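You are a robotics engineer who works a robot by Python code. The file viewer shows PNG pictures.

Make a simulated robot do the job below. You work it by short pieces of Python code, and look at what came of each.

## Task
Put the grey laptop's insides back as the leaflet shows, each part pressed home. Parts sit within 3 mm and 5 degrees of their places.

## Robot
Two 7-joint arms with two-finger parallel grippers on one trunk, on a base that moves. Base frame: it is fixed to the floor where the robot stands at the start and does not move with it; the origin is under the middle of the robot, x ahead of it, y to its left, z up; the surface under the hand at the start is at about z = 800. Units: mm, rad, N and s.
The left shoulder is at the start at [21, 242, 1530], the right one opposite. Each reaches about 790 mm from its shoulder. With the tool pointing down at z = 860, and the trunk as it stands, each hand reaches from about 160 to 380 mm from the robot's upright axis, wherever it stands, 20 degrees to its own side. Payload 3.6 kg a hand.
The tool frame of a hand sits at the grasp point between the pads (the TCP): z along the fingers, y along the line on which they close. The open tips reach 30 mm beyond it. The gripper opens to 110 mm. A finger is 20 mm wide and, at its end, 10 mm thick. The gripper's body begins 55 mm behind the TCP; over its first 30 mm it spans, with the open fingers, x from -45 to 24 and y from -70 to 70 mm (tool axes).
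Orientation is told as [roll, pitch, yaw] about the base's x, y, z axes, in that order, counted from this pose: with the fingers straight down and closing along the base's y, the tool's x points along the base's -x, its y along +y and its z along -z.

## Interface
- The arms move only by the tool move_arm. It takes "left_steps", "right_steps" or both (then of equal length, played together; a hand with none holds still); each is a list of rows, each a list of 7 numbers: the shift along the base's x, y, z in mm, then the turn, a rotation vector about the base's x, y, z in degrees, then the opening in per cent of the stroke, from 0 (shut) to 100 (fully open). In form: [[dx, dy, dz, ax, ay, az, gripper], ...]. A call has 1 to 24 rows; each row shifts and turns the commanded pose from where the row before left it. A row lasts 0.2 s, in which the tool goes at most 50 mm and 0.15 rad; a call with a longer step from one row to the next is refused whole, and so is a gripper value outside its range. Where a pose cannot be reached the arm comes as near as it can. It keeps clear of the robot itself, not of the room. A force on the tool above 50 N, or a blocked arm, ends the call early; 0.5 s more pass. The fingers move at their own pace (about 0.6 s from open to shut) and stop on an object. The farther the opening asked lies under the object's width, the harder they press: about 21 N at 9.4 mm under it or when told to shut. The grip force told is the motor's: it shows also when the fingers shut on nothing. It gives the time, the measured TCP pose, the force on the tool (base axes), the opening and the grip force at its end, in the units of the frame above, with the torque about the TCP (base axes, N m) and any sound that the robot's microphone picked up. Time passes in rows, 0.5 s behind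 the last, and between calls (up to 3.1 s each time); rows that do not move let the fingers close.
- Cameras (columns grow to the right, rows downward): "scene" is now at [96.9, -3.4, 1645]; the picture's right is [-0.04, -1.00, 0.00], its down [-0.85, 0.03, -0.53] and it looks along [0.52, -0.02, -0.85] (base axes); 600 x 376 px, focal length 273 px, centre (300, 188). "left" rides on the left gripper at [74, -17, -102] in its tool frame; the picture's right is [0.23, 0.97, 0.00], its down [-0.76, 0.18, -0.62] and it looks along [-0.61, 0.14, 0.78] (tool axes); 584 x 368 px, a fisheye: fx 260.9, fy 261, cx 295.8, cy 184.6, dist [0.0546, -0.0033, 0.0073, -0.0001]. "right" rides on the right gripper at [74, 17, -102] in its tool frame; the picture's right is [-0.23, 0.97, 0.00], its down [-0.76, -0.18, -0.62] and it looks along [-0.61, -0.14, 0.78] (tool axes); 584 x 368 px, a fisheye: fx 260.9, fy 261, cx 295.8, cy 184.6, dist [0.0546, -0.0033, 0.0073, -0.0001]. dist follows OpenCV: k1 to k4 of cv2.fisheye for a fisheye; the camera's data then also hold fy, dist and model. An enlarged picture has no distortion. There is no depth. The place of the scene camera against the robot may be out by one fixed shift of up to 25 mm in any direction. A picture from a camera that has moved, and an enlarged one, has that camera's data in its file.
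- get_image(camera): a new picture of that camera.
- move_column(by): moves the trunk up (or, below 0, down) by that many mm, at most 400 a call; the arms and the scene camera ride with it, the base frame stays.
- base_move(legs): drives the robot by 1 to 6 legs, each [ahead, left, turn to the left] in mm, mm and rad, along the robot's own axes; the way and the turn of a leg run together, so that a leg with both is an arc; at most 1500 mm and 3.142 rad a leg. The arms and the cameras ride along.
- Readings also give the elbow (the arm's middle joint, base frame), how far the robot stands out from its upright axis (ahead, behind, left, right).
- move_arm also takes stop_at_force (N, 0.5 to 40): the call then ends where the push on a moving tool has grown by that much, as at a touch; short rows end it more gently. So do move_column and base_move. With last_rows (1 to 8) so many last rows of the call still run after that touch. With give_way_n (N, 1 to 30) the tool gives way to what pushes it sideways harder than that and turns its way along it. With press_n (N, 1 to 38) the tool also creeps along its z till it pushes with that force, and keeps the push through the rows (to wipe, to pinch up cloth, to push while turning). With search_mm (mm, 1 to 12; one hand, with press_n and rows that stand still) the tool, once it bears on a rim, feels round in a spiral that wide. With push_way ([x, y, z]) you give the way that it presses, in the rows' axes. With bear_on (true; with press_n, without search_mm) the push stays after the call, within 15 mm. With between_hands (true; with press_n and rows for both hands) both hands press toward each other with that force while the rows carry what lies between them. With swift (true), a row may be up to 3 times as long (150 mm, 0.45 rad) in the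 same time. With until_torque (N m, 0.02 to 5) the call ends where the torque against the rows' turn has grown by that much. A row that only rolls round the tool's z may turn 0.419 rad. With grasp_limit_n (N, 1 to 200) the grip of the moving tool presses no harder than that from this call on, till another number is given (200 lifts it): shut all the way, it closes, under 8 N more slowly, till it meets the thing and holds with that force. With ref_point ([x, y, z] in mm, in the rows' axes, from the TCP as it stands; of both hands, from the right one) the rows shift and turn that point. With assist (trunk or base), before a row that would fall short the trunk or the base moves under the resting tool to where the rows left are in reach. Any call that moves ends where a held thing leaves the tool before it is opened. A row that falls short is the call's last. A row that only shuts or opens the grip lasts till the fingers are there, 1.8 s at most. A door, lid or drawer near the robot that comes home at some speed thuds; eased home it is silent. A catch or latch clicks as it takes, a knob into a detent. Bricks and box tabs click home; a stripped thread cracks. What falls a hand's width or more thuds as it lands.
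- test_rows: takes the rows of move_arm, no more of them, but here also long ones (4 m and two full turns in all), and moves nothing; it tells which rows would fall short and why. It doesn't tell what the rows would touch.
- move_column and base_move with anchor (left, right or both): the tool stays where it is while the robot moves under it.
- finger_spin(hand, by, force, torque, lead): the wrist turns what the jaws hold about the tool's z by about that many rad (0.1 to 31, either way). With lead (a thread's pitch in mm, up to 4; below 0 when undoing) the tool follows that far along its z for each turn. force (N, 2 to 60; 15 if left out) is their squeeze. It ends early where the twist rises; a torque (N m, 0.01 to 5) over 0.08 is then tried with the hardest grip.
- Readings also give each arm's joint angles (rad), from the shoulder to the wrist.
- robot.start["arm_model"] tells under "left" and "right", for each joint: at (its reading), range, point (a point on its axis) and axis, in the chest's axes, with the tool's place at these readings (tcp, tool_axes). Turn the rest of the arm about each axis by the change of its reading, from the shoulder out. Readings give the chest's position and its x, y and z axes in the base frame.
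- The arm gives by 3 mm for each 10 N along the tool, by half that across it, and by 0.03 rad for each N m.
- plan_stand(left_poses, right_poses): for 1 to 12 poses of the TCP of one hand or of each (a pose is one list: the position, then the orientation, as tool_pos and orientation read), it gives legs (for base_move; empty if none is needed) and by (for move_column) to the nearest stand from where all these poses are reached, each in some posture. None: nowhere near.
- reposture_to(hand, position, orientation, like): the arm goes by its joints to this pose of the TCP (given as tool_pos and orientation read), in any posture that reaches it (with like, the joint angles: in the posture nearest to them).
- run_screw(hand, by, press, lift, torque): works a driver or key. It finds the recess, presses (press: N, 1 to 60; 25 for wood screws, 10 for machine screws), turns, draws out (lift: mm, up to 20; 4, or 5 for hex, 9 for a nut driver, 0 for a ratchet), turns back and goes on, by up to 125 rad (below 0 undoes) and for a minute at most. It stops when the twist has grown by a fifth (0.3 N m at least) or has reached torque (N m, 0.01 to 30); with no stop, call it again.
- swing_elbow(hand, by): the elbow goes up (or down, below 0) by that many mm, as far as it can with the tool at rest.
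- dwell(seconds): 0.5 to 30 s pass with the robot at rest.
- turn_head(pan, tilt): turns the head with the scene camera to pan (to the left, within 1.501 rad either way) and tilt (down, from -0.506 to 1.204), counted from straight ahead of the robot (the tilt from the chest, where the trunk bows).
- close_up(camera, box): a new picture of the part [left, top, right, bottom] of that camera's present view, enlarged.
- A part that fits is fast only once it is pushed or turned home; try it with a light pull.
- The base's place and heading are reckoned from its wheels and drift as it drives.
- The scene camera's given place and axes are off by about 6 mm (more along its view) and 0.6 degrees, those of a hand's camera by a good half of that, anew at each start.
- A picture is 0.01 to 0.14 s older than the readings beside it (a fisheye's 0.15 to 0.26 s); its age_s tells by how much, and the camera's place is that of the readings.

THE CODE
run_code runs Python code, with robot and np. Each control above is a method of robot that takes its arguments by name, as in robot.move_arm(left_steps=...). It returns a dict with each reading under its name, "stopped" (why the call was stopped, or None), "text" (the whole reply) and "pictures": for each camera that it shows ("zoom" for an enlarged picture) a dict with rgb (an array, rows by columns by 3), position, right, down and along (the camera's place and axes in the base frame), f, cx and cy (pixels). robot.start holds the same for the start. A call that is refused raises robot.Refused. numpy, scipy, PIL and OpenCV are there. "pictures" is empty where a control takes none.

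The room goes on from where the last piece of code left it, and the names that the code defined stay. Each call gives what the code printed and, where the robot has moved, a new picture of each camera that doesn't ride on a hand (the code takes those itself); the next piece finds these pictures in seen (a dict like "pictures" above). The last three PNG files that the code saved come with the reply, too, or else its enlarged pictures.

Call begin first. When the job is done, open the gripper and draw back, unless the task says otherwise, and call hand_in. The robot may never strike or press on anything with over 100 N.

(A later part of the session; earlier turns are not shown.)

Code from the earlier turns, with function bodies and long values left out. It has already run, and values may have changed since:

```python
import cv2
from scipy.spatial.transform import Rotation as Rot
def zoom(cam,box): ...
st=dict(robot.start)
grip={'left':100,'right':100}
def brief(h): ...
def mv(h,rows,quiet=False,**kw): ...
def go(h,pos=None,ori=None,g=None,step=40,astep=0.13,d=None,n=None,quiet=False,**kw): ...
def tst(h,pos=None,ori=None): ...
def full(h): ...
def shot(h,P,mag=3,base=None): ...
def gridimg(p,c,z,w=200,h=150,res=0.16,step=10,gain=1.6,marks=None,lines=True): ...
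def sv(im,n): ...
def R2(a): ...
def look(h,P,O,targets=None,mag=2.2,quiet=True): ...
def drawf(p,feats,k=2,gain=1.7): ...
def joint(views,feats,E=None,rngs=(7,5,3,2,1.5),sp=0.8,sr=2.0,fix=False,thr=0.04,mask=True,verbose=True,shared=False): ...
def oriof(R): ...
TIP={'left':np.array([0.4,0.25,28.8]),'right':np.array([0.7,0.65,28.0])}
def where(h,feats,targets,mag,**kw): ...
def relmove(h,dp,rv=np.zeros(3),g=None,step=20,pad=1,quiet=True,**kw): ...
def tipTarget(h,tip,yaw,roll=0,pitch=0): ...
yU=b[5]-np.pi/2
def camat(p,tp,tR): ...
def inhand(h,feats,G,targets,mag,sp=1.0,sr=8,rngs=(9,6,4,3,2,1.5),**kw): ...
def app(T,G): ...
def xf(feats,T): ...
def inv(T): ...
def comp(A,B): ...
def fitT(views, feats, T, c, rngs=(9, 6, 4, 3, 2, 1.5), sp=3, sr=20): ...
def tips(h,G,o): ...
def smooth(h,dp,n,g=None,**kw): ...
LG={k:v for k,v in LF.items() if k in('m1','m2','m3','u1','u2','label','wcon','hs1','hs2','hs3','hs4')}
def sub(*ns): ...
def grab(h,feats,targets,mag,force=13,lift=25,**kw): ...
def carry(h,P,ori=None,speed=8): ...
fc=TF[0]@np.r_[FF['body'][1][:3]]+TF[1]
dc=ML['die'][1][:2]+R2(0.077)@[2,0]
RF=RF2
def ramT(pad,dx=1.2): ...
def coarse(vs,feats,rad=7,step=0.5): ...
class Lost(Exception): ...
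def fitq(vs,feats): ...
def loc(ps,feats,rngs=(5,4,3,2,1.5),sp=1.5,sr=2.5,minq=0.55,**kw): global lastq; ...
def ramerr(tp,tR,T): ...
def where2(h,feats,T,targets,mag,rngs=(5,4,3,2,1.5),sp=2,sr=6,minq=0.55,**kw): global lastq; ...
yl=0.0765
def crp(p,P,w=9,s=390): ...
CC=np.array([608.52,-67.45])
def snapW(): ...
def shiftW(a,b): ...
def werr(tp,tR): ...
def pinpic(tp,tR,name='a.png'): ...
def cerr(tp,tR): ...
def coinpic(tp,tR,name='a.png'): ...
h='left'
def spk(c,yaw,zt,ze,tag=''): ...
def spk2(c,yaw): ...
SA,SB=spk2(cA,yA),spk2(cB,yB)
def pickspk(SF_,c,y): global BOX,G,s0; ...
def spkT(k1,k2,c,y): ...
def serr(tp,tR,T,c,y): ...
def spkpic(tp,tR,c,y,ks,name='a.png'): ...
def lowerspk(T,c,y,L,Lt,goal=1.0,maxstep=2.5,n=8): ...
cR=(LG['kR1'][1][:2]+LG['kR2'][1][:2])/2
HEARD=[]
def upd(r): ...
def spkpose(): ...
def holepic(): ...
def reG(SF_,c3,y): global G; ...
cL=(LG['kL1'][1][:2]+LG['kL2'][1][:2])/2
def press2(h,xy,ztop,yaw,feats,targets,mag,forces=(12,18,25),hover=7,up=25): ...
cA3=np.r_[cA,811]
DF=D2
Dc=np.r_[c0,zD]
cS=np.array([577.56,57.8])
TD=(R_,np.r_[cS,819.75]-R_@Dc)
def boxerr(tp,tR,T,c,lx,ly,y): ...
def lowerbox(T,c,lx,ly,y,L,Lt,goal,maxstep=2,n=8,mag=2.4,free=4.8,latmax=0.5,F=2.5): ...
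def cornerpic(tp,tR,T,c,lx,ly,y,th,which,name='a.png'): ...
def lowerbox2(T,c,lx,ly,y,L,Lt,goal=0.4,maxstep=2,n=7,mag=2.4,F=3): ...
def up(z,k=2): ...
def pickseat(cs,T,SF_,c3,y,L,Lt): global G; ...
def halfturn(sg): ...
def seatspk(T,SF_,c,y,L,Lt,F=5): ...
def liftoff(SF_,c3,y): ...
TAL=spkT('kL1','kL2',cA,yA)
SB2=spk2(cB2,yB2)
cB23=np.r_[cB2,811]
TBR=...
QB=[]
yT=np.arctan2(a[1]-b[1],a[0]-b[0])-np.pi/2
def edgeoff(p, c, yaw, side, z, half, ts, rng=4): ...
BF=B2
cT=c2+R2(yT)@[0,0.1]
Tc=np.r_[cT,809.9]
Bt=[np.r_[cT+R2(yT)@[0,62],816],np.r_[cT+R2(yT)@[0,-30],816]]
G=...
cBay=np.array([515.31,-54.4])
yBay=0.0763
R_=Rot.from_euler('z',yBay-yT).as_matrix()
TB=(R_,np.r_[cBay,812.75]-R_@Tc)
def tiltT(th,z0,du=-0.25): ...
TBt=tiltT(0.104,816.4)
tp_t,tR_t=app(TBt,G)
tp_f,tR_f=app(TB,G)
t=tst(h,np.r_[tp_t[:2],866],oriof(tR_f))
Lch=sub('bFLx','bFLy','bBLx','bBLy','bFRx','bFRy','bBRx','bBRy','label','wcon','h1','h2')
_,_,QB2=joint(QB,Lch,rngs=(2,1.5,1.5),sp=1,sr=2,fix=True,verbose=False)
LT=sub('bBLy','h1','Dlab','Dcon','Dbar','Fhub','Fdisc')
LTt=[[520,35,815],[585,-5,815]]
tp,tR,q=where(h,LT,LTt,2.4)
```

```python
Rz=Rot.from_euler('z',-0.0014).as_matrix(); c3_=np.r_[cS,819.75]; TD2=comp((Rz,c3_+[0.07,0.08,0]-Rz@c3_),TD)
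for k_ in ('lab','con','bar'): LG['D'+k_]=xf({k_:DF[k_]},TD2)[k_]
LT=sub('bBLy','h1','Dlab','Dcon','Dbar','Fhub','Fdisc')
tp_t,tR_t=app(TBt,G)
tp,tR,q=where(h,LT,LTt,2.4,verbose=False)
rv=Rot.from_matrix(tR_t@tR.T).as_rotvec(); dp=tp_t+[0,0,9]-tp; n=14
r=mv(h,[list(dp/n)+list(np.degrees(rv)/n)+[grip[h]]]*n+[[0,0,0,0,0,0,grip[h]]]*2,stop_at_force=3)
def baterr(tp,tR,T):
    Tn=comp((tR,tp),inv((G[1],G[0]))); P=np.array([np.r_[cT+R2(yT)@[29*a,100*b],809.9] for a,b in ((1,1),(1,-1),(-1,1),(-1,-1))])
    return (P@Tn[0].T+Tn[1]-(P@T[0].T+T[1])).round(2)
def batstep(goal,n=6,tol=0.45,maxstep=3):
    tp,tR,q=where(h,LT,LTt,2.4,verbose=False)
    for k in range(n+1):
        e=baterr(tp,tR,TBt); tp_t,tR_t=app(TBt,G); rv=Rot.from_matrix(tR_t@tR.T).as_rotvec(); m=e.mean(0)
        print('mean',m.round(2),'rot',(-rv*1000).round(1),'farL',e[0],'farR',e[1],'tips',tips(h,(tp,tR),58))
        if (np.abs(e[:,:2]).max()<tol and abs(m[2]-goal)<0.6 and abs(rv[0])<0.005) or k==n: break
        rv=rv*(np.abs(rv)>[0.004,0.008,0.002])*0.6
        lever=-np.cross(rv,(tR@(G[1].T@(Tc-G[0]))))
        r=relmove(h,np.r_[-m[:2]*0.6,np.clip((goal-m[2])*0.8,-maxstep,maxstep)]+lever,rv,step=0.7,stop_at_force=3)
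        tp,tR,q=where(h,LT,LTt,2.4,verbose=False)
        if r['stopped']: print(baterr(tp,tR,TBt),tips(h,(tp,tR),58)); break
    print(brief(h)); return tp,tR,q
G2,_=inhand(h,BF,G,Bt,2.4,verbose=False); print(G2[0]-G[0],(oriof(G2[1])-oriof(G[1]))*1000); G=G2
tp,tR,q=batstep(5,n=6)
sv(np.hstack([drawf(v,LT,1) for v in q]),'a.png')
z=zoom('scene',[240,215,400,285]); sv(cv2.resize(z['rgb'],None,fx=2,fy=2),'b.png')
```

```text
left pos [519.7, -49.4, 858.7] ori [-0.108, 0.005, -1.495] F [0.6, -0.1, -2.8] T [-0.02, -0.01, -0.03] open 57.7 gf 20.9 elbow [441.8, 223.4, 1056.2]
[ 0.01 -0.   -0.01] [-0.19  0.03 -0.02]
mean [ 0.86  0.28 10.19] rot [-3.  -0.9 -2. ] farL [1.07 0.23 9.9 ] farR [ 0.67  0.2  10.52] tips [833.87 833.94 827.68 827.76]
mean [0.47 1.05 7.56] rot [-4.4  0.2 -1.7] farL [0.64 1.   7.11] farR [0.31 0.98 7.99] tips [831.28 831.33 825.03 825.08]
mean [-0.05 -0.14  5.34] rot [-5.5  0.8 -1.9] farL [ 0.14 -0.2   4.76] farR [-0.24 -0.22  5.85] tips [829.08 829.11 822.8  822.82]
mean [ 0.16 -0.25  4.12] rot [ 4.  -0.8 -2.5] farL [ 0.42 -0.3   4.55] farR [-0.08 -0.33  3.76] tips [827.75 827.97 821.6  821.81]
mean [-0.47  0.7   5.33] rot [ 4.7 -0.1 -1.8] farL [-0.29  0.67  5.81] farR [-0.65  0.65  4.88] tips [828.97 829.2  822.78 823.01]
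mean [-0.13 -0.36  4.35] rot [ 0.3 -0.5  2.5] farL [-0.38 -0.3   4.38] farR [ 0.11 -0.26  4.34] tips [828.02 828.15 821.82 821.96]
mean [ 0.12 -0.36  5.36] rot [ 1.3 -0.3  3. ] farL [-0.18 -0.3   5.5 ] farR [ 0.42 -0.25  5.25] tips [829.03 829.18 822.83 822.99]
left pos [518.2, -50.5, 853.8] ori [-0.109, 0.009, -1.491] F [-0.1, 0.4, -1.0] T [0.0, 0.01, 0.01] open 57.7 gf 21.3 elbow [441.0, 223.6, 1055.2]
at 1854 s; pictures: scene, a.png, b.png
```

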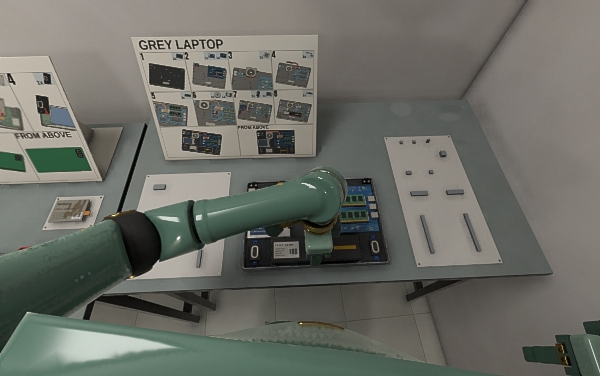

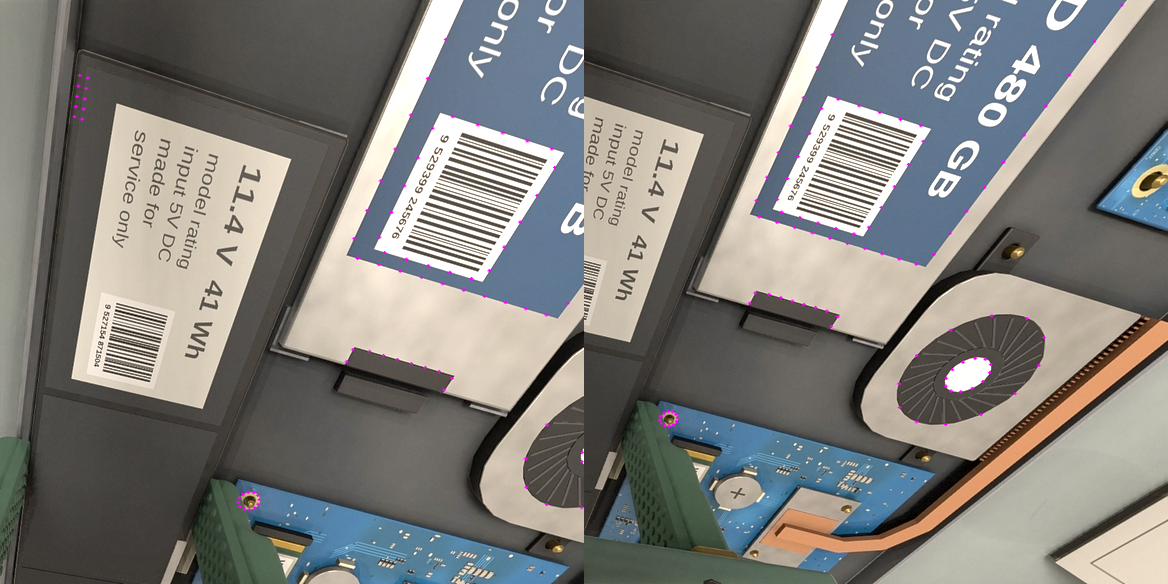

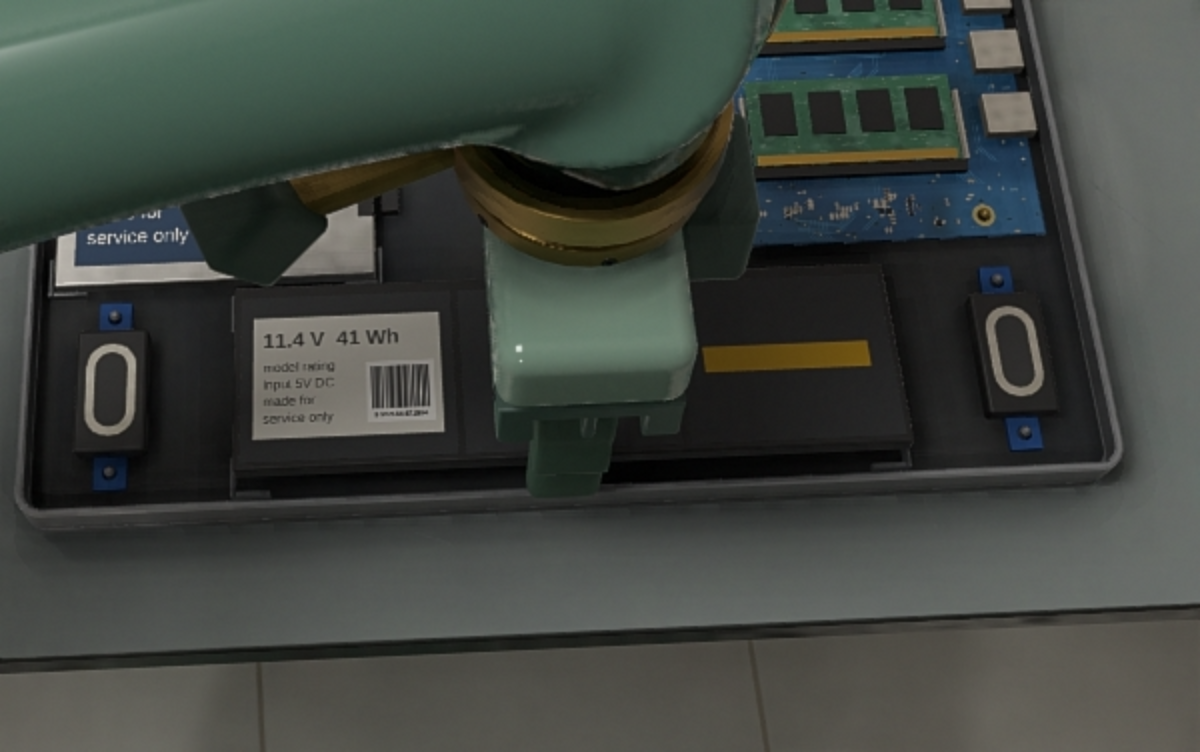

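```python
LT=sub('h1','Dlab','Dcon','Dbar','Fhub','Fdisc','sBRx','sBRy')
tp,tR,q=batstep(0.0,n=8,maxstep=2,tol=0.5)
G2,_=inhand(h,BF,G,Bt,2.4,verbose=False); print(G2[0]-G[0],(oriof(G2[1])-oriof(G[1]))*1000)
f=camat(full(h),tp,tR); z=camat(shot(h,[538,47,818],6,f),tp,tR); sv(drawf(z,sub('bFLx','bFLy'),2,2.2),'a.png')
z=zoom('scene',[240,215,400,285]); sv(cv2.resize(np.clip(z['rgb']*1.8,0,255).astype(np.uint8),None,fx=2,fy=2),'b.png')
```

```text
mean [-0.03 -0.36  5.38] rot [ 1.5 -0.3  2.4] farL [-0.27 -0.3   5.54] farR [ 0.21 -0.26  5.24] tips [829.04 829.2  822.84 823.01]
mean [-0.71  0.47  3.43] rot [ 1.4 -1.3  2.3] farL [-0.95  0.52  3.6 ] farR [-0.48  0.56  3.34] tips [827.06 827.22 820.92 821.08]
mean [-0.28  0.3   0.69] rot [ 0.6 -0.3  2.2] farL [-0.5   0.34  0.76] farR [-0.06  0.38  0.64] tips [824.36 824.5  818.16 818.3 ]
mean [-0.07  0.18 -0.28] rot [ 2.  -0.5 -6.3] farL [ 0.57  0.05 -0.07] farR [-0.68 -0.04 -0.45] tips [823.38 823.55 817.19 817.37]
mean [-0.24  0.04  0.45] rot [ 1.4 -0.7  2. ] farL [-0.44  0.09  0.62] farR [-0.05  0.12  0.34] tips [824.11 824.27 817.93 818.1 ]
left pos [516.9, -49.8, 848.1] ori [-0.111, 0.01, -1.491] F [0.5, -0.5, -1.8] T [0.03, -0.03, -0.02] open 57.7 gf 20.5 elbow [439.3, 220.3, 1049.6]
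[0. 0. 0.] [-0.17 -0.08 -0.1 ]
at 1861 s; pictures: scene, a.png, b.png
```

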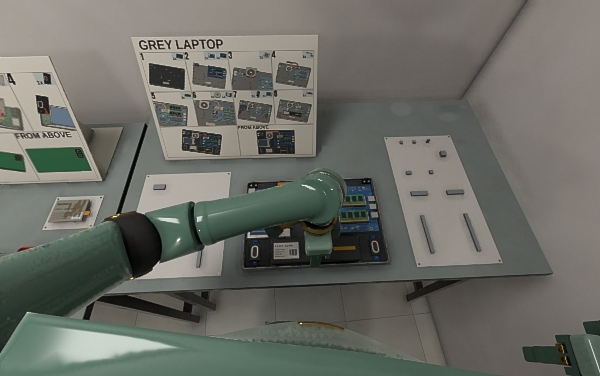

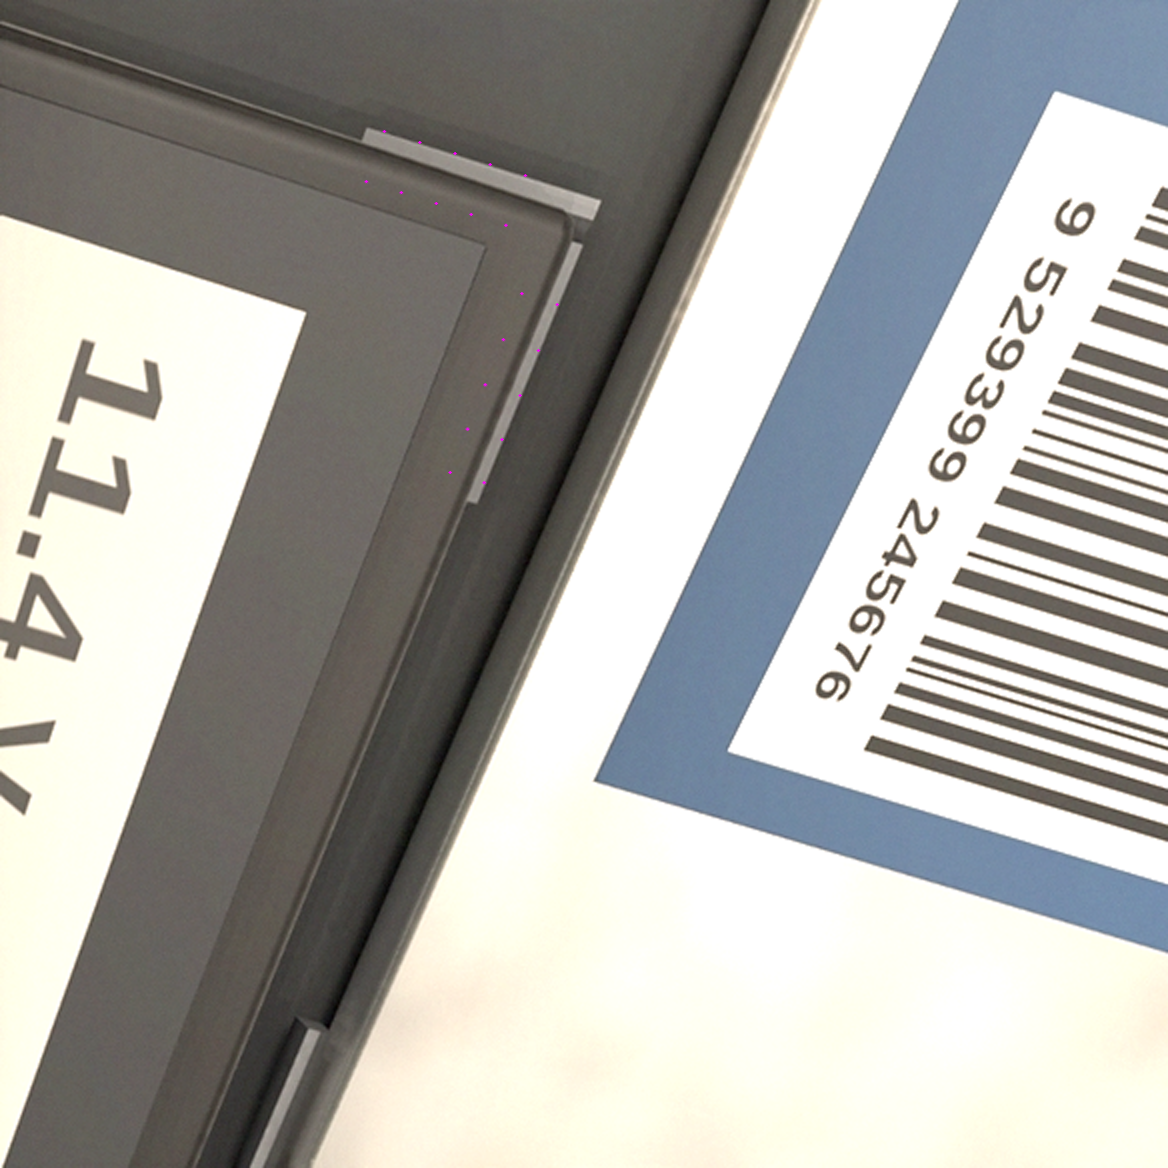

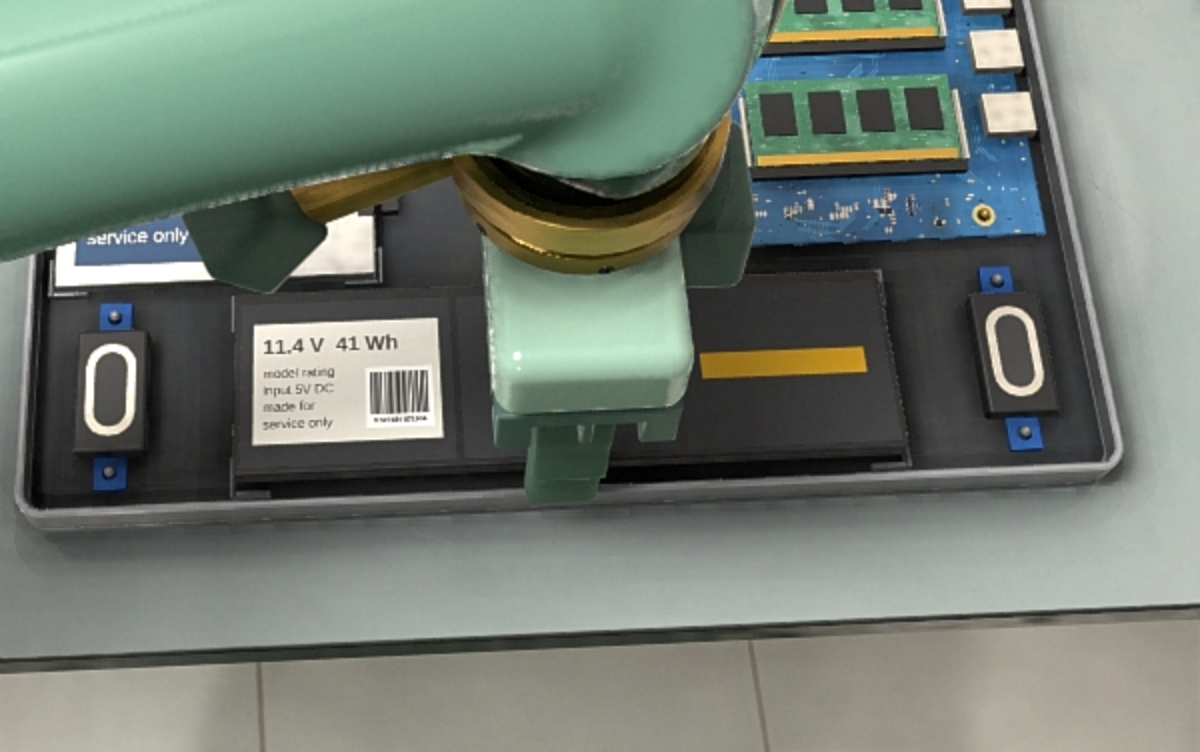

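```python
r=relmove(h,[0.1,0,-0.8],step=0.3,pad=2,stop_at_force=2.2)
tp,tR,q=where(h,LT,LTt,2.4,verbose=False); e=baterr(tp,tR,TBt); print(e,tips(h,(tp,tR),58),brief(h))
if np.abs(e[:,:2]).max()<0.75:
    mv(h,[[0,0,0,0,0,0,61.3/1.1]]*7)
    relmove(h,[0,0,15],step=2)
    tp,tR,q=where(h,LT,LTt,2.4,verbose=False)
    f=camat(full(h),tp,tR); vs_=[camat(shot(h,TB[0]@t_+TB[1],2.4,f),tp,tR) for t_ in Bt]
    Tm=fitT(vs_,BF,TB,Tc,rngs=(14,9,6,4,3,2,1.5),sp=3,sr=30); print((Tm[0]@Tc+Tm[1]-(TB[0]@Tc+TB[1])).round(2),(Rot.from_matrix(Tm[0]@TB[0].T).as_rotvec()*1000).round(1))
    sv(np.hstack([drawf(v,xf(BF,TB),1) for v in vs_]),'a.png')
z=zoom('scene',[240,215,400,285]); sv(cv2.resize(np.clip(z['rgb']*1.8,0,255).astype(np.uint8),None,fx=2,fy=2),'b.png'); print(HEARD)
```

```text
[[-0.33  0.03 -0.31]
 [ 0.09  0.06 -0.76]
 [-0.33 -0.11 -0.37]
 [ 0.1  -0.07 -0.83]] [823.07 823.25 816.91 817.09] left pos [518.2, -51.7, 848.2] ori [-0.111, 0.01, -1.491] F [-0.8, -0.3, -1.6] T [0.03, 0.0, -0.03] open 57.7 gf 21.0 elbow [439.3, 220.3, 1049.6]
left pos [518.3, -51.9, 847.8] ori [-0.111, 0.01, -1.491] F [0.2, -0.3, 0.3] T [0.02, 0.03, -0.04] open 61.8 gf 0.2 elbow [439.3, 220.3, 1049.6]
   fit: lab:51/51 yel:30/30 tab:20/20 E [ 0.06  0.07 -0.07  8.88  5.89  3.29] sd [0.05 0.04 0.12 2.55 7.34 0.55]
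[-0.06 -0.07  0.07] [-8.9 -5.9 -3.3]
[(None, 'heard: snap')]
at 1867 s; pictures: scene, a.png, b.png
```

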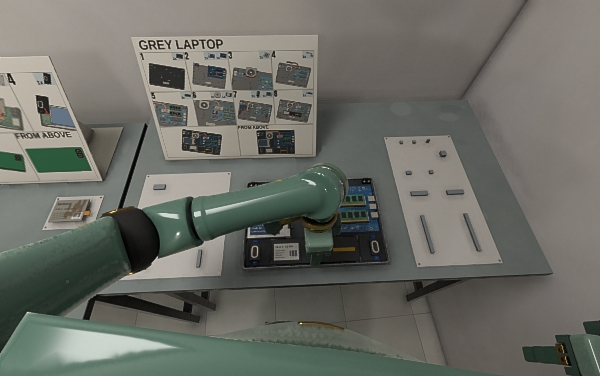

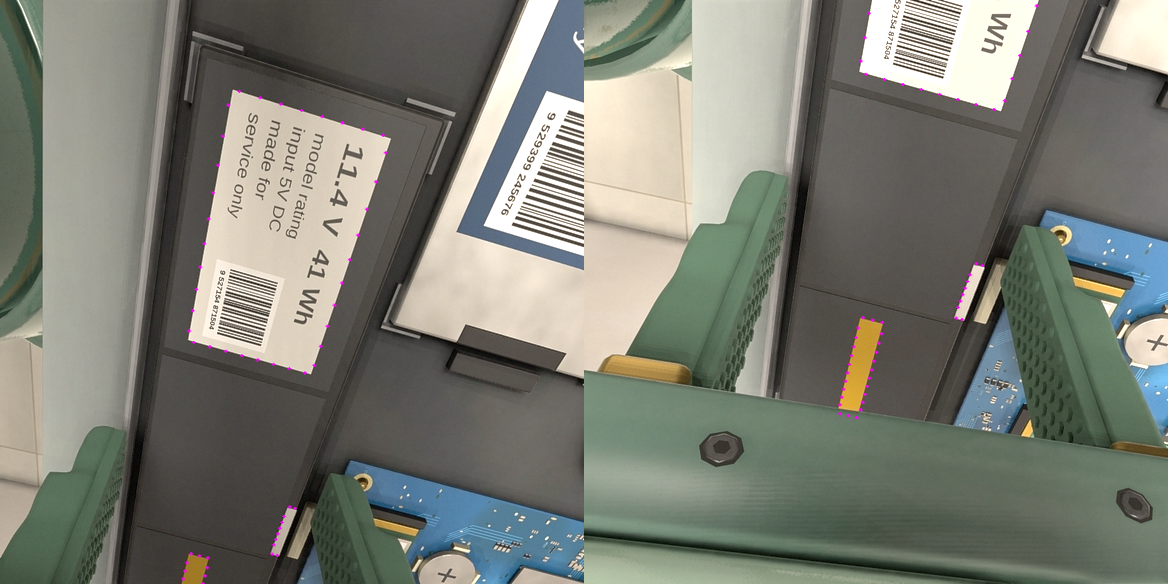

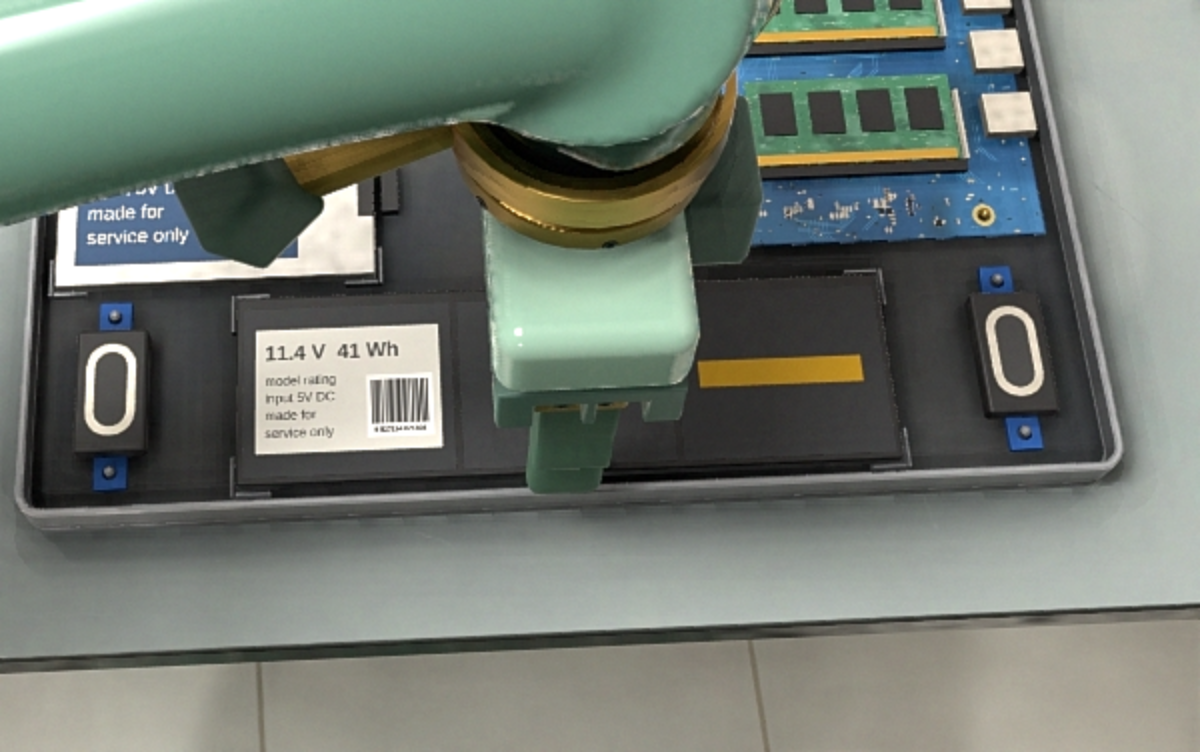

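```python
go(h,[515,-54,868],[0,0,-1.495],quiet=True)
mv(h,[[0,0,0,0,0,0,0]]*7,grasp_limit_n=16,quiet=True)
q=press2(h,cBay,819.3,-1.495,LT,LTt,2.4,forces=(7,14))
print(HEARD)
sv(np.hstack([drawf(v,LT,1) for v in q]),'a.png')
```

```text
fit: sBRx:10/10 sBRy:10/10 h1:24/24 Fdisc:18/18 Fhub:16/16 Dlab:36/45 Dcon:20/20 Dbar:40/40 E [-0.88  0.22  0.4  -1.35 -2.99 -4.38] sd [0.08 0.09 0.18 1.52 1.14 0.67]
   coarse [0.5 1. ] inliers 181 203
   err [ 0.34 -0.37  1.28] [0.5 2.6 5.5]
   [[ heard: snap ]]
  >> heard: snap | stopped in row 12 (left hand): the force on the tool changed by as much as was asked; the commanded pose now lies on the row's line, as far along as the tool got
left pos [513.7, -55.0, 846.8] ori [0.0, 0.0, -1.497] F [0.0, 0.7, 1.8] T [-0.03, -0.03, 0.02] open 0.1 gf 5.2 elbow [435.4, 222.9, 1047.6]
left pos [513.7, -55.1, 846.8] ori [0.0, 0.002, -1.497] F [-1.5, 2.7, 8.1] T [0.09, -0.01, 0.01] open 0.1 gf 5.4 elbow [435.4, 222.9, 1047.6]
7 tip [515.11 -55.02 820.1 ]
[(None, 'heard: snap'), (None, 'heard: snap')]
at 1881 s; pictures: scene, a.png
```

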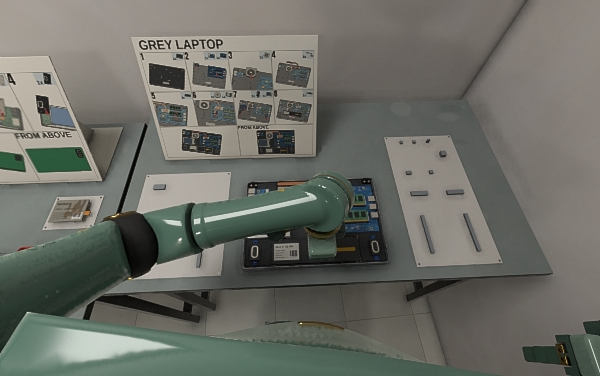

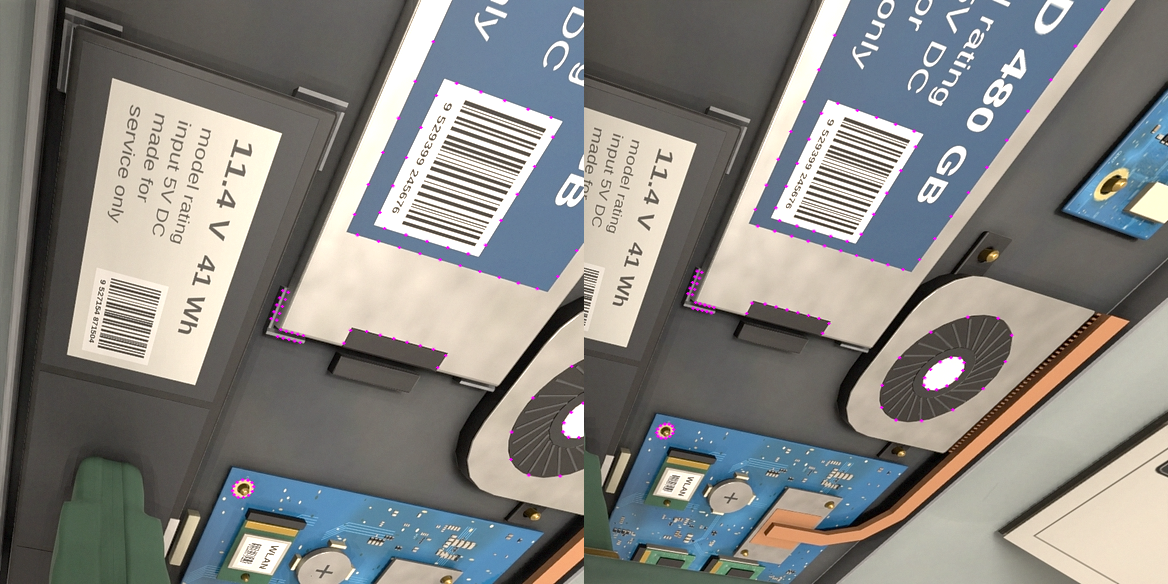

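```python
print(yU,fc,dc)
for k_ in ('lab','yel'): LG['B'+k_]=xf({k_:BF[k_]},Tm)[k_]
for n_ in ('c0','c1','c2','c3'): LG['R1'+n_]=xf({n_:RF[n_]},ramT('pad1'))[n_]
LA=sub('Dlab','Dbar','Dcon','Fhub','Fdisc','h1','h2','h3','Uh1','Uh2','Ucon','hs1','hs2','hs3','hs4','wcon','Blab','Byel','R2c0','R2c1','R2c2','R2c3','R1c0','R1c1','R1c2','R1c3')
def check(name,xy,ztop,yaw=yl,F=5):
    xy=np.array(xy,float)[:2]
    tp_p,tR_p=tipTarget(h,[xy[0],xy[1],ztop+7],yaw)
    P0=np.r_[tp_p[:2],872]; t=tst(h,P0,[0,0,yaw])
    if 'every' not in t: print(name,t); return
    go(h,P0,[0,0,yaw],quiet=True)
    Ts=[np.r_[xy+R2(yaw)@[-25,-45],816],np.r_[xy+R2(yaw)@[-25,45],816]]
    tp,tR,q=where(h,LA,Ts,2.4,verbose=False); relmove(h,np.r_[(tp_p-tp)[:2],0],Rot.from_matrix(tR_p@tR.T).as_rotvec())
    tp,tR,q=where(h,LA,Ts,2.4,verbose=False); relmove(h,tp_p+[0,0,1]-tp,step=3,stop_at_force=3)
    for k in range(3):
        tp,tR,q=where(h,LA,Ts,2.4,verbose=False); d=tp_p-tp
        if np.linalg.norm(d[:2])<0.9: break
        relmove(h,np.r_[d[:2]*0.7,0],stop_at_force=3)
    r=mv(h,[[0,0,-0.5,0,0,0,grip[h]]]*24,stop_at_force=3,quiet=True)
    r=mv(h,[[0,0,0,0,0,0,grip[h]]]*7,press_n=F,quiet=True); Fz=st['left_wrist_force']
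    tp,tR,q=where(h,LA,Ts,2.4,verbose=False); print(name,'tip',(tp+tR@TIP[h]).round(2),'expected',xy,ztop,'F',Fz,'heard',len(HEARD))
    relmove(h,[0,0,872-tp[2]],step=5); return q
q=check('usb',[652,85.5],815.3)
q=check('main',[569.5,-135],815.75)
q=check('fan',fc,821.3)
q=check('pipe',dc,821.9)
sv(np.hstack([drawf(v,LA,1) for v in q]),'a.png'); print(HEARD)
```

```text
-1.4953525760736217 [650.51  11.04 820.55] [651.59 -79.17]
  >> stopped in row 19 (left hand): the force on the tool changed by as much as was asked; the commanded pose now lies on the row's line, as far along as the tool got
usb tip [652.73  86.24 815.76] expected [652.   85.5] 815.3 F [-2.5, 0.2, 3.8] heard 2
  >> stopped in row 22 (left hand): the force on the tool changed by as much as was asked; the commanded pose now lies on the row's line, as far along as the tool got
main tip [ 568.88 -135.45  815.47] expected [ 569.5 -135. ] 815.75 F [-2.0, 1.4, 6.7] heard 2
  >> stopped in row 22 (left hand): the force on the tool changed by as much as was asked; the commanded pose now lies on the row's line, as far along as the tool got
fan tip [651.07  11.48 820.18] expected [650.51  11.04] 821.3 F [-1.8, 1.9, 6.4] heard 2
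  >> stopped in row 19 (left hand): the force on the tool changed by as much as was asked; the commanded pose now lies on the row's line, as far along as the tool got
pipe tip [651.61 -79.56 821.61] expected [651.59 -79.17] 821.9 F [0.5, 1.7, 7.1] heard 2
[(None, 'heard: snap'), (None, 'heard: snap')]
at 1945 s; pictures: scene, a.png
```

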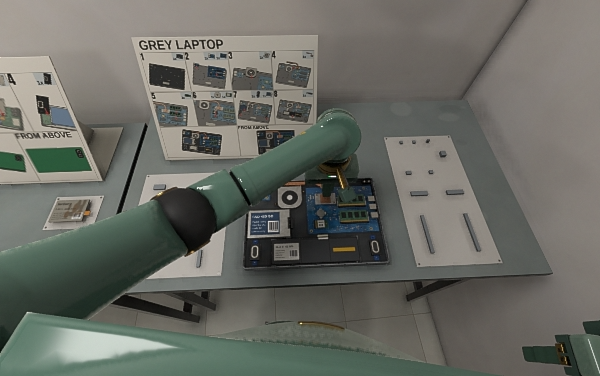

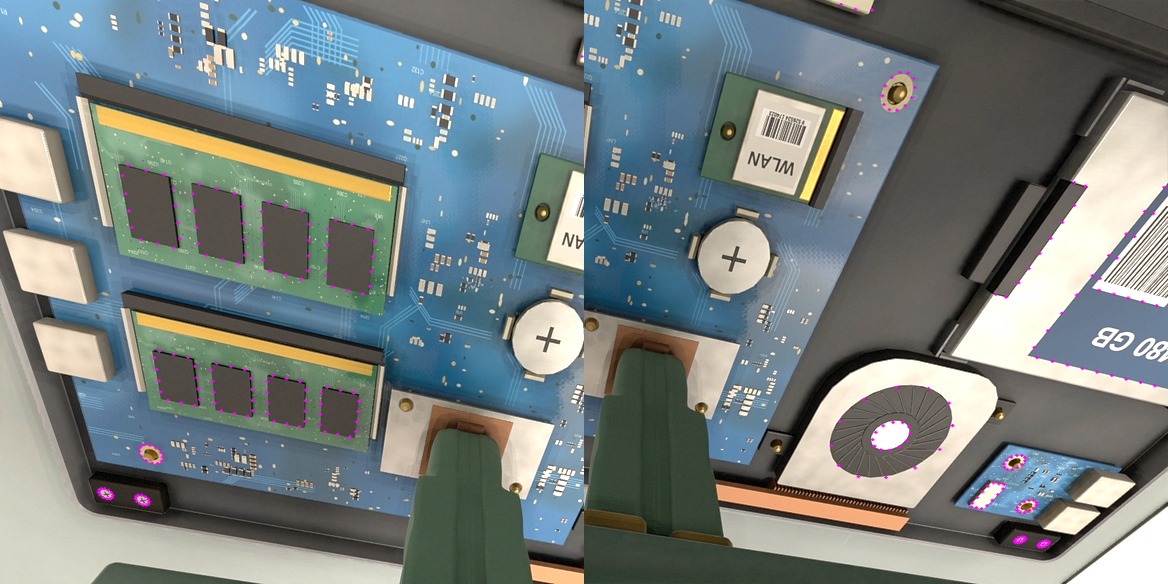

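```python
q=check('ram1',[649.5,-144.7],818.9)
q=check('ram2',[605.5,-148.2],818.9)
q=check('coin',CC,819.7)
q=check('wlan',[580.3,-66.3],819.0)
print(HEARD)
sv(np.hstack([drawf(v,LA,1) for v in q]),'a.png')
```

```text
>> stopped in row 20 (left hand): the force on the tool changed by as much as was asked; the commanded pose now lies on the row's line, as far along as the tool got
ram1 tip [ 649.   -144.6   818.95] expected [ 649.5 -144.7] 818.9 F [-0.3, 1.4, 5.2] heard 2
  >> stopped in row 20 (left hand): the force on the tool changed by as much as was asked; the commanded pose now lies on the row's line, as far along as the tool got
ram2 tip [ 605.85 -148.24  819.28] expected [ 605.5 -148.2] 818.9 F [-0.6, -0.6, 5.3] heard 2
  >> stopped in row 14 (left hand): the force on the tool changed by as much as was asked; the commanded pose now lies on the row's line, as far along as the tool got
coin tip [608.26 -67.47 820.07] expected [608.52 -67.45] 819.7 F [-2.2, 1.9, 5.3] heard 2
  >> stopped in row 17 (left hand): the force on the tool changed by as much as was asked; the commanded pose now lies on the row's line, as far along as the tool got
wlan tip [580.61 -66.53 819.46] expected [580.3 -66.3] 819.0 F [-1.6, 0.6, 6.7] heard 2
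[(None, 'heard: snap'), (None, 'heard: snap')]
at 1999 s; pictures: scene, a.png
```

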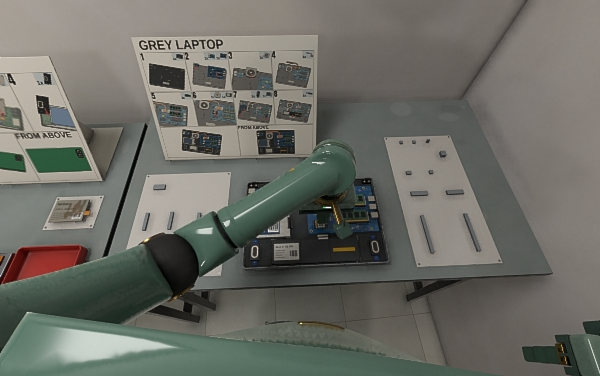

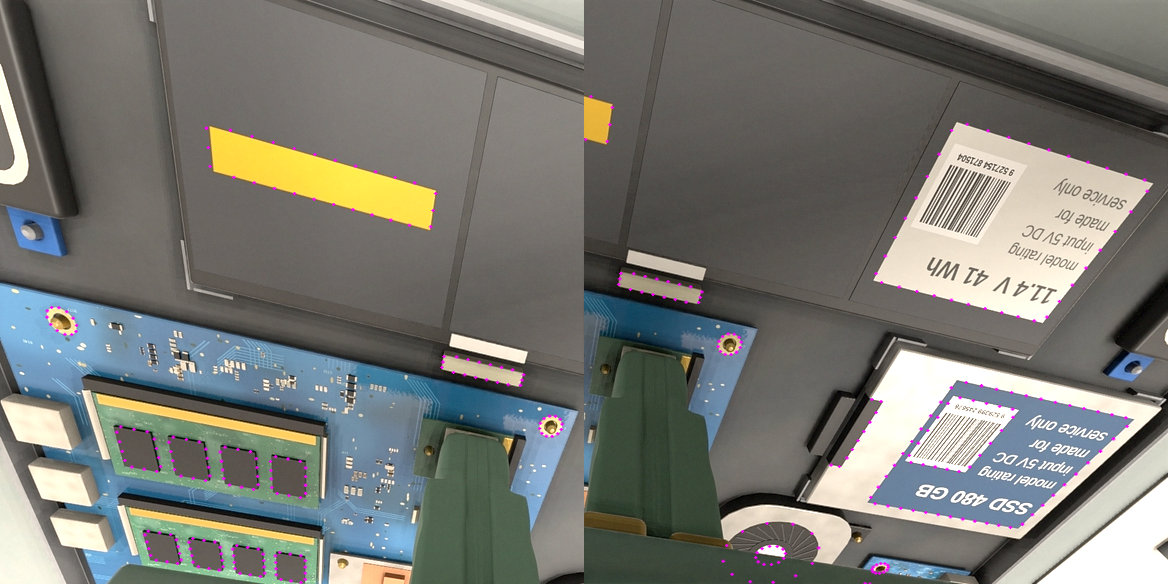

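```python
LA.update(sub('kL2','kR2','kL1','kR1'))
def check2(name,xy,ztop,Ts,F=8):
    tp_p,tR_p=tipTarget(h,[xy[0],xy[1],ztop+7],yl)
    P0=np.r_[tp_p[:2],872]; t=tst(h,P0,[0,0,yl])
    if 'every' not in t: print(name,t); return
    go(h,P0,[0,0,yl],quiet=True)
    return press2(h,xy,ztop,yl,LA,Ts,2.4,forces=(F,))
try:
    q=check2('spkR',cR,820.8,[[540,-160,816],[540,-80,816]])
    q=check2('spkL',cL,820.8,[[525,60,816],[530,-10,816]])
except Lost as e: print('lost',e)
print(HEARD)
relmove(h,[0,0,60],step=15,g=100)
VF=[]
for Pp in ([570,20,960],[585,-120,960]):
    v=look(h,Pp,[0,0,yl],[[575,Pp[1]-5,815]],mag=1.7)
    if v: VF.append(loc(v,LA)[0])
sv(np.hstack([gridimg(VF[0],[590,35],817,180,270,0.27,20,lines=False,gain=1.3),gridimg(VF[1],[590,-145],817,180,270,0.27,20,lines=False,gain=1.3)]),'a.png')
```

```text
fit: wcon:36/36 h1:22/24 Byel:46/52 kR2:9/12 Dlab:39/39 Dcon:8/8 Dbar:20/20 Blab:35/36 kL1:7/10 E [ 0.44  1.3  -1.12 -1.87 -5.56 -2.73] sd [0.12 0.1  0.22 0.77 1.22 0.52]
   coarse [-0.5  0. ] inliers 227 240
   err [ 0.31 -0.22  0.8 ] [ 2.   1.7 -1.2]
  >> stopped in row 14 (left hand): the force on the tool changed by as much as was asked; the commanded pose now lies on the row's line, as far along as the tool got
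left pos [526.9, -192.2, 848.3] ori [-0.002, 0.003, 0.079] F [-1.0, -0.6, 1.2] T [0.0, 0.02, 0.01] open 0.1 gf 5.2 elbow [433.6, 77.6, 1076.1]
left pos [526.8, -192.2, 848.3] ori [-0.002, -0.001, 0.08] F [1.2, 1.8, 8.7] T [0.11, -0.01, 0.01] open 0.1 gf 5.2 elbow [434.9, 77.3, 1075.6]
8 tip [ 528.24 -191.95  820.38]
   fit: Dlab:28/28 Dcon:20/20 Dbar:40/40 Blab:40/56 kL2:3/4 wcon:18/18 hs3:12/12 hs4:11/12 h1:12/12 h3:10/10 R2c0:7/8 R2c1:7/10 R2c2:3/11 R2c3:7/8 Byel:8/15 R1c0:10/14 R1c1:7/14 R1c2:4/14 R1c3:7/11 E [ 0.25 -0.21 -0.25  2.41 -0.85 -0.82] sd [0.1  0.06 0.15 0.62 0.82 0.45]
   coarse [-1.5  2. ] inliers 285 358
   err [-0.48 -0.12 -0.9 ] [-2.7  1.5 -0.2]
  >> stopped in row 14 (left hand): the force on the tool changed by as much as was asked; the commanded pose now lies on the row's line, as far along as the tool got
left pos [507.9, 82.7, 848.8] ori [0.001, -0.001, 0.079] F [0.6, -0.6, 4.2] T [0.01, -0.02, 0.01] open 0.1 gf 5.5 elbow [386.2, 346.4, 1058.1]
left pos [508.0, 83.0, 848.8] ori [0.001, -0.001, 0.079] F [0.3, 0.5, 6.5] T [-0.02, 0.04, 0.06] open 0.1 gf 5.1 elbow [386.2, 346.4, 1058.1]
8 tip [507.51  84.05 821.43]
[(None, 'heard: snap'), (None, 'heard: snap')]
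   fit: wcon:18/18 hs1:12/12 hs2:12/12 hs3:12/12 hs4:12/12 h1:12/12 h3:12/12 Uh1:12/12 Uh2:12/12 Ucon:14/14 Fdisc:12/12 Fhub:12/12 R2c0:14/14 R2c1:14/14 R2c2:14/14 R2c3:10/13 Dlab:44/44 Dcon:10/10 Dbar:20/20 Blab:36/36 Byel:26/26 R1c0:10/10 R1c1:14/14 R1c2:14/14 R1c3:14/14 kL1:7/10 kL2:7/10 E [ 0.05 -0.12  0.07 -0.17  2.47 -3.  ] sd [0.19 0.17 0.15 0.9  1.28 0.42]
   coarse [1.5 2. ] inliers 409 420
   fit: wcon:18/18 hs3:12/12 hs4:12/12 h1:12/12 h2:12/12 h3:12/12 Fdisc:4/4 R2c0:12/14 R2c1:12/14 R2c2:14/14 R2c3:14/14 Dlab:44/44 Dcon:10/10 Dbar:20/20 Blab:36/36 Byel:24/26 R1c0:14/14 R1c1:14/14 R1c2:14/14 R1c3:14/14 kL1:8/10 kR1:10/12 kR2:12/12 E [ 0.01 -0.17 -0.04  1.84 -0.56 -1.2 ] sd [0.23 0.19 0.15 1.13 1.55 0.48]
   coarse [1. 2.] inliers 364 366
at 2029 s; pictures: scene, a.png
```

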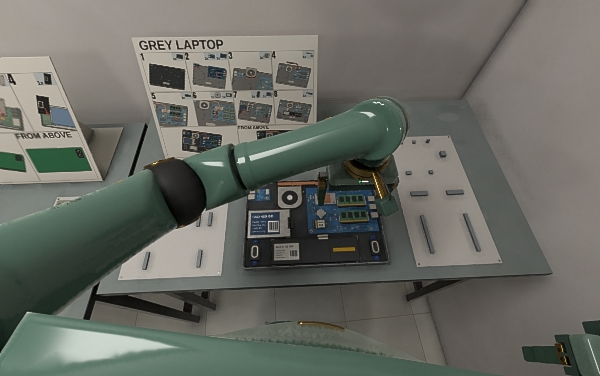

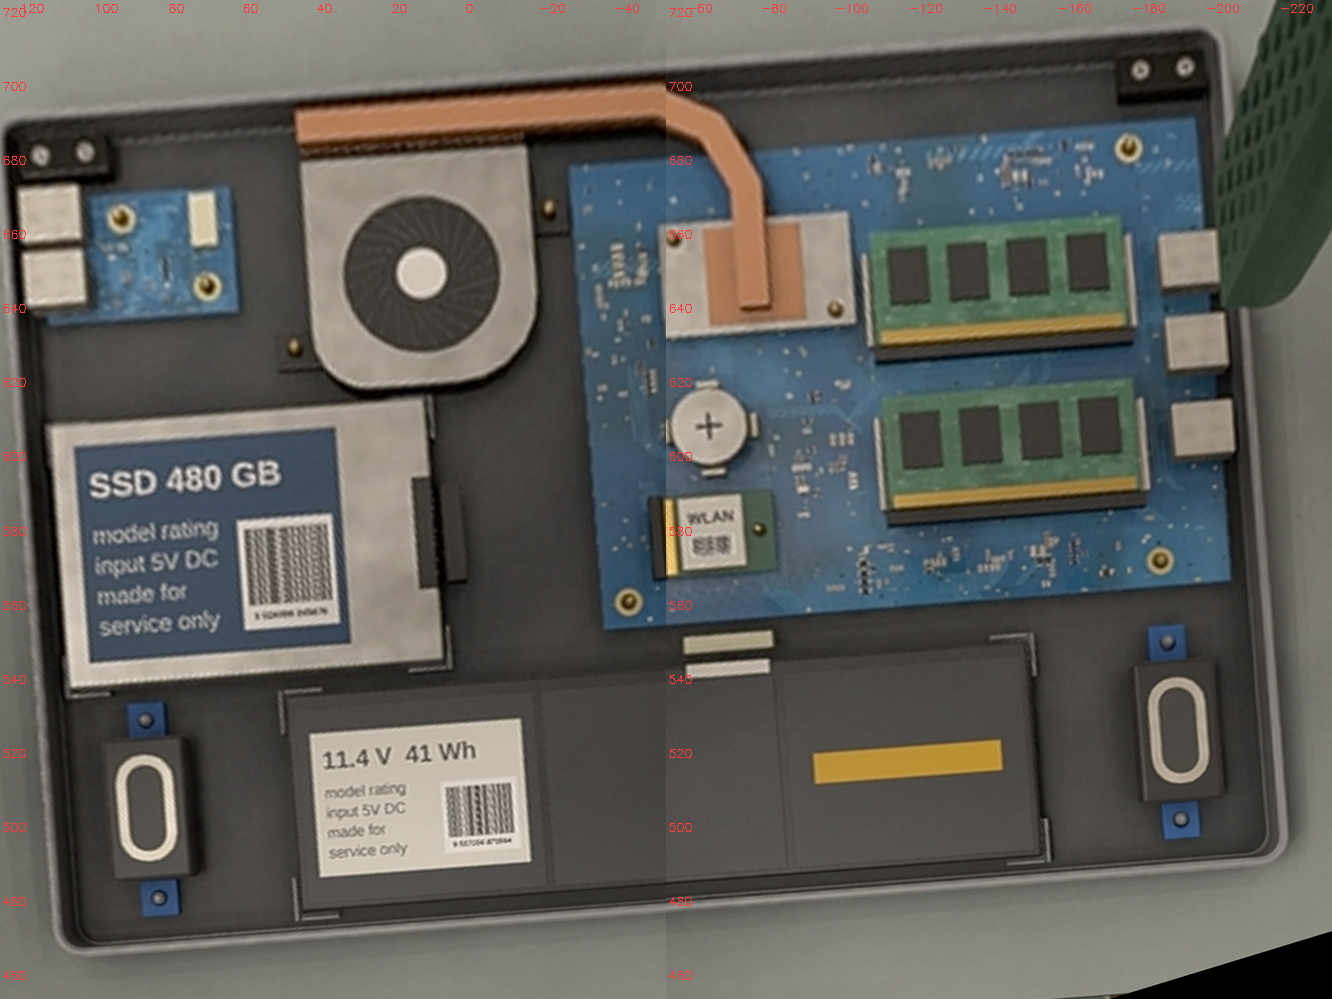

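```python
for nm,p,SF_,T_,c_ in (('left',VF[0],SA,TAL,cA3),('right',VF[1],SB2,TBR,cB23)):
    Tq=fitT([p],{k:SF_[k] for k in ('ro','ri','re','rj')},T_,c_,rngs=(3,2,1.5),sp=[1.5,1.5,0.5],sr=[5,5,30]); print(nm,(Tq[0]@c_+Tq[1]-(T_[0]@c_+T_[1])).round(2),np.degrees(Rot.from_matrix(Tq[0]@T_[0].T).as_rotvec()).round(2))
print(tst('left',[520,150,990],[0,0,0]),tst('left',[400,330,990],[0,0,-0.3]))
go('left',[520,150,990],[0,0,0],g=100,quiet=True); go('left',[400,330,990],[0,0,-0.3],g=100)
mv('right',[[0,0,0,0,0,0,100]]*4)
r=upd(robot.dwell(seconds=2)); print(HEARD)
z=zoom('scene',[225,160,410,285]); sv(cv2.resize(np.clip(z['rgb']*1.5,0,255).astype(np.uint8),None,fx=2,fy=2),'a.png')
```

```text
fit: ro:12/12 ri:12/12 re:6/6 rj:6/6 E [ 0.33 -0.4  -0.06 -0.19 -0.    0.04] sd [ 0.12  0.2   0.48  4.98  4.99 19.53]
left [-0.24  0.46  0.06] [ 0.01 -0.   -0.  ]
   fit: ro:12/12 ri:12/12 re:6/6 rj:6/6 E [ 0.31  0.52 -0.1   0.21  0.07 -5.56] sd [ 0.11  0.13  0.48  4.99  4.99 18.15]
right [-0.35 -0.49  0.1 ] [-0.01 -0.    0.32]
every row is in reach left hand would fall short: row 6, 7, 8 (row 6: joint 4 at its end (1 is at the shoulder); short by 32.0 mm and 0.017 rad; the last pose is in reach with the trunk moved by 50.0 mm; with assist the robot looks for a place from which the rows are in reach)
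  >> left hand out of reach, approached as far as the arm can: row 3 (row 3: joint 4 at its end (1 is at the shoulder); short by 12.0 mm and 0.017 rad)
left pos [464.2, 231.4, 989.4] ori [-0.001, 0.001, -0.134] F [-0.1, -0.3, 0.2] T [-0.01, -0.01, -0.01] open 109.9 gf 0.0 elbow [335.6, 488.3, 1207.3]
right pos [319.5, -424.9, 948.9] ori [0.01, -0.003, -0.104] F [-0.5, 0.0, 0.7] T [0.01, 0.0, -0.02] open 110.0 gf 0.1 elbow [77.8, -305.4, 1031.1]
[(None, 'heard: snap'), (None, 'heard: snap')]
at 2035 s; pictures: scene, a.png
```

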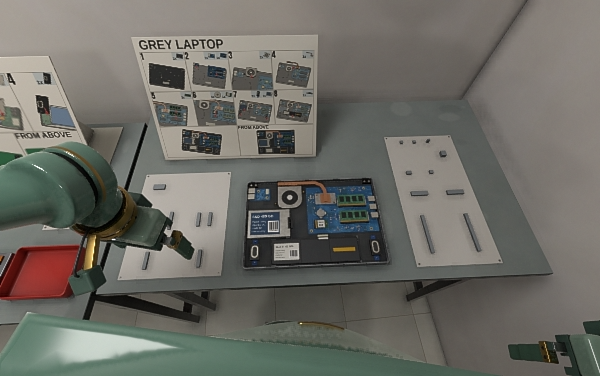

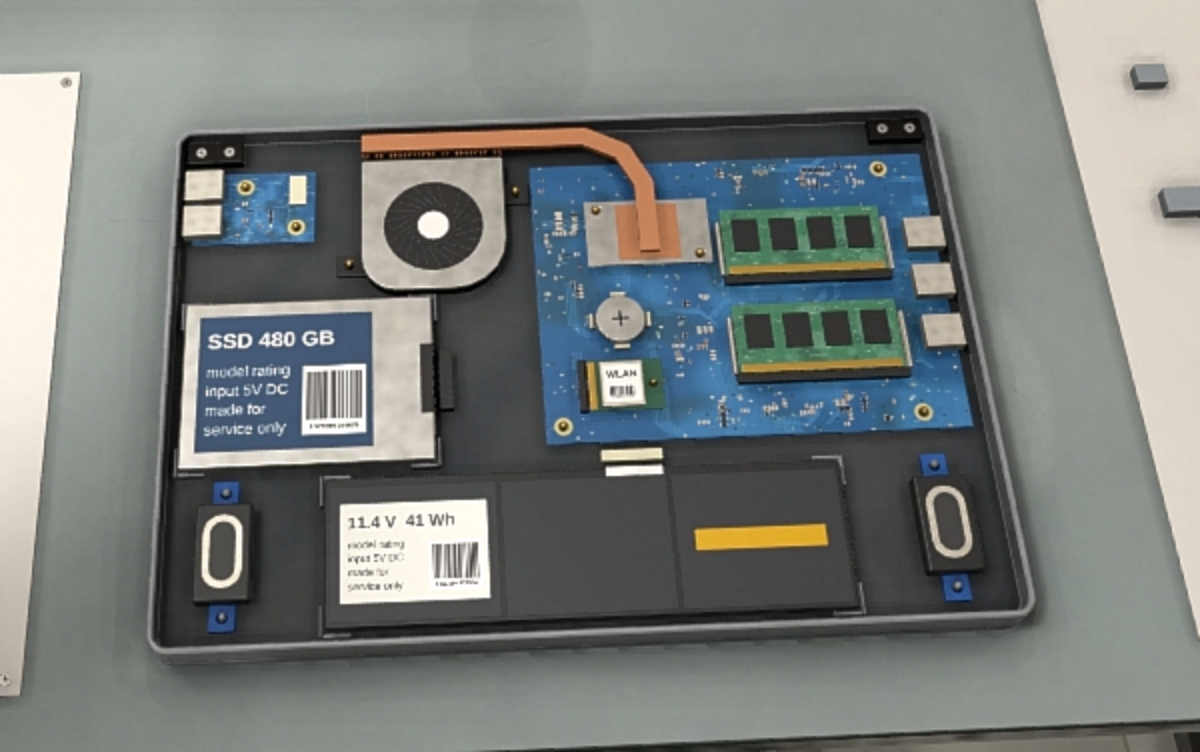

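Request:
hand_in()

```text
Handed in.
```

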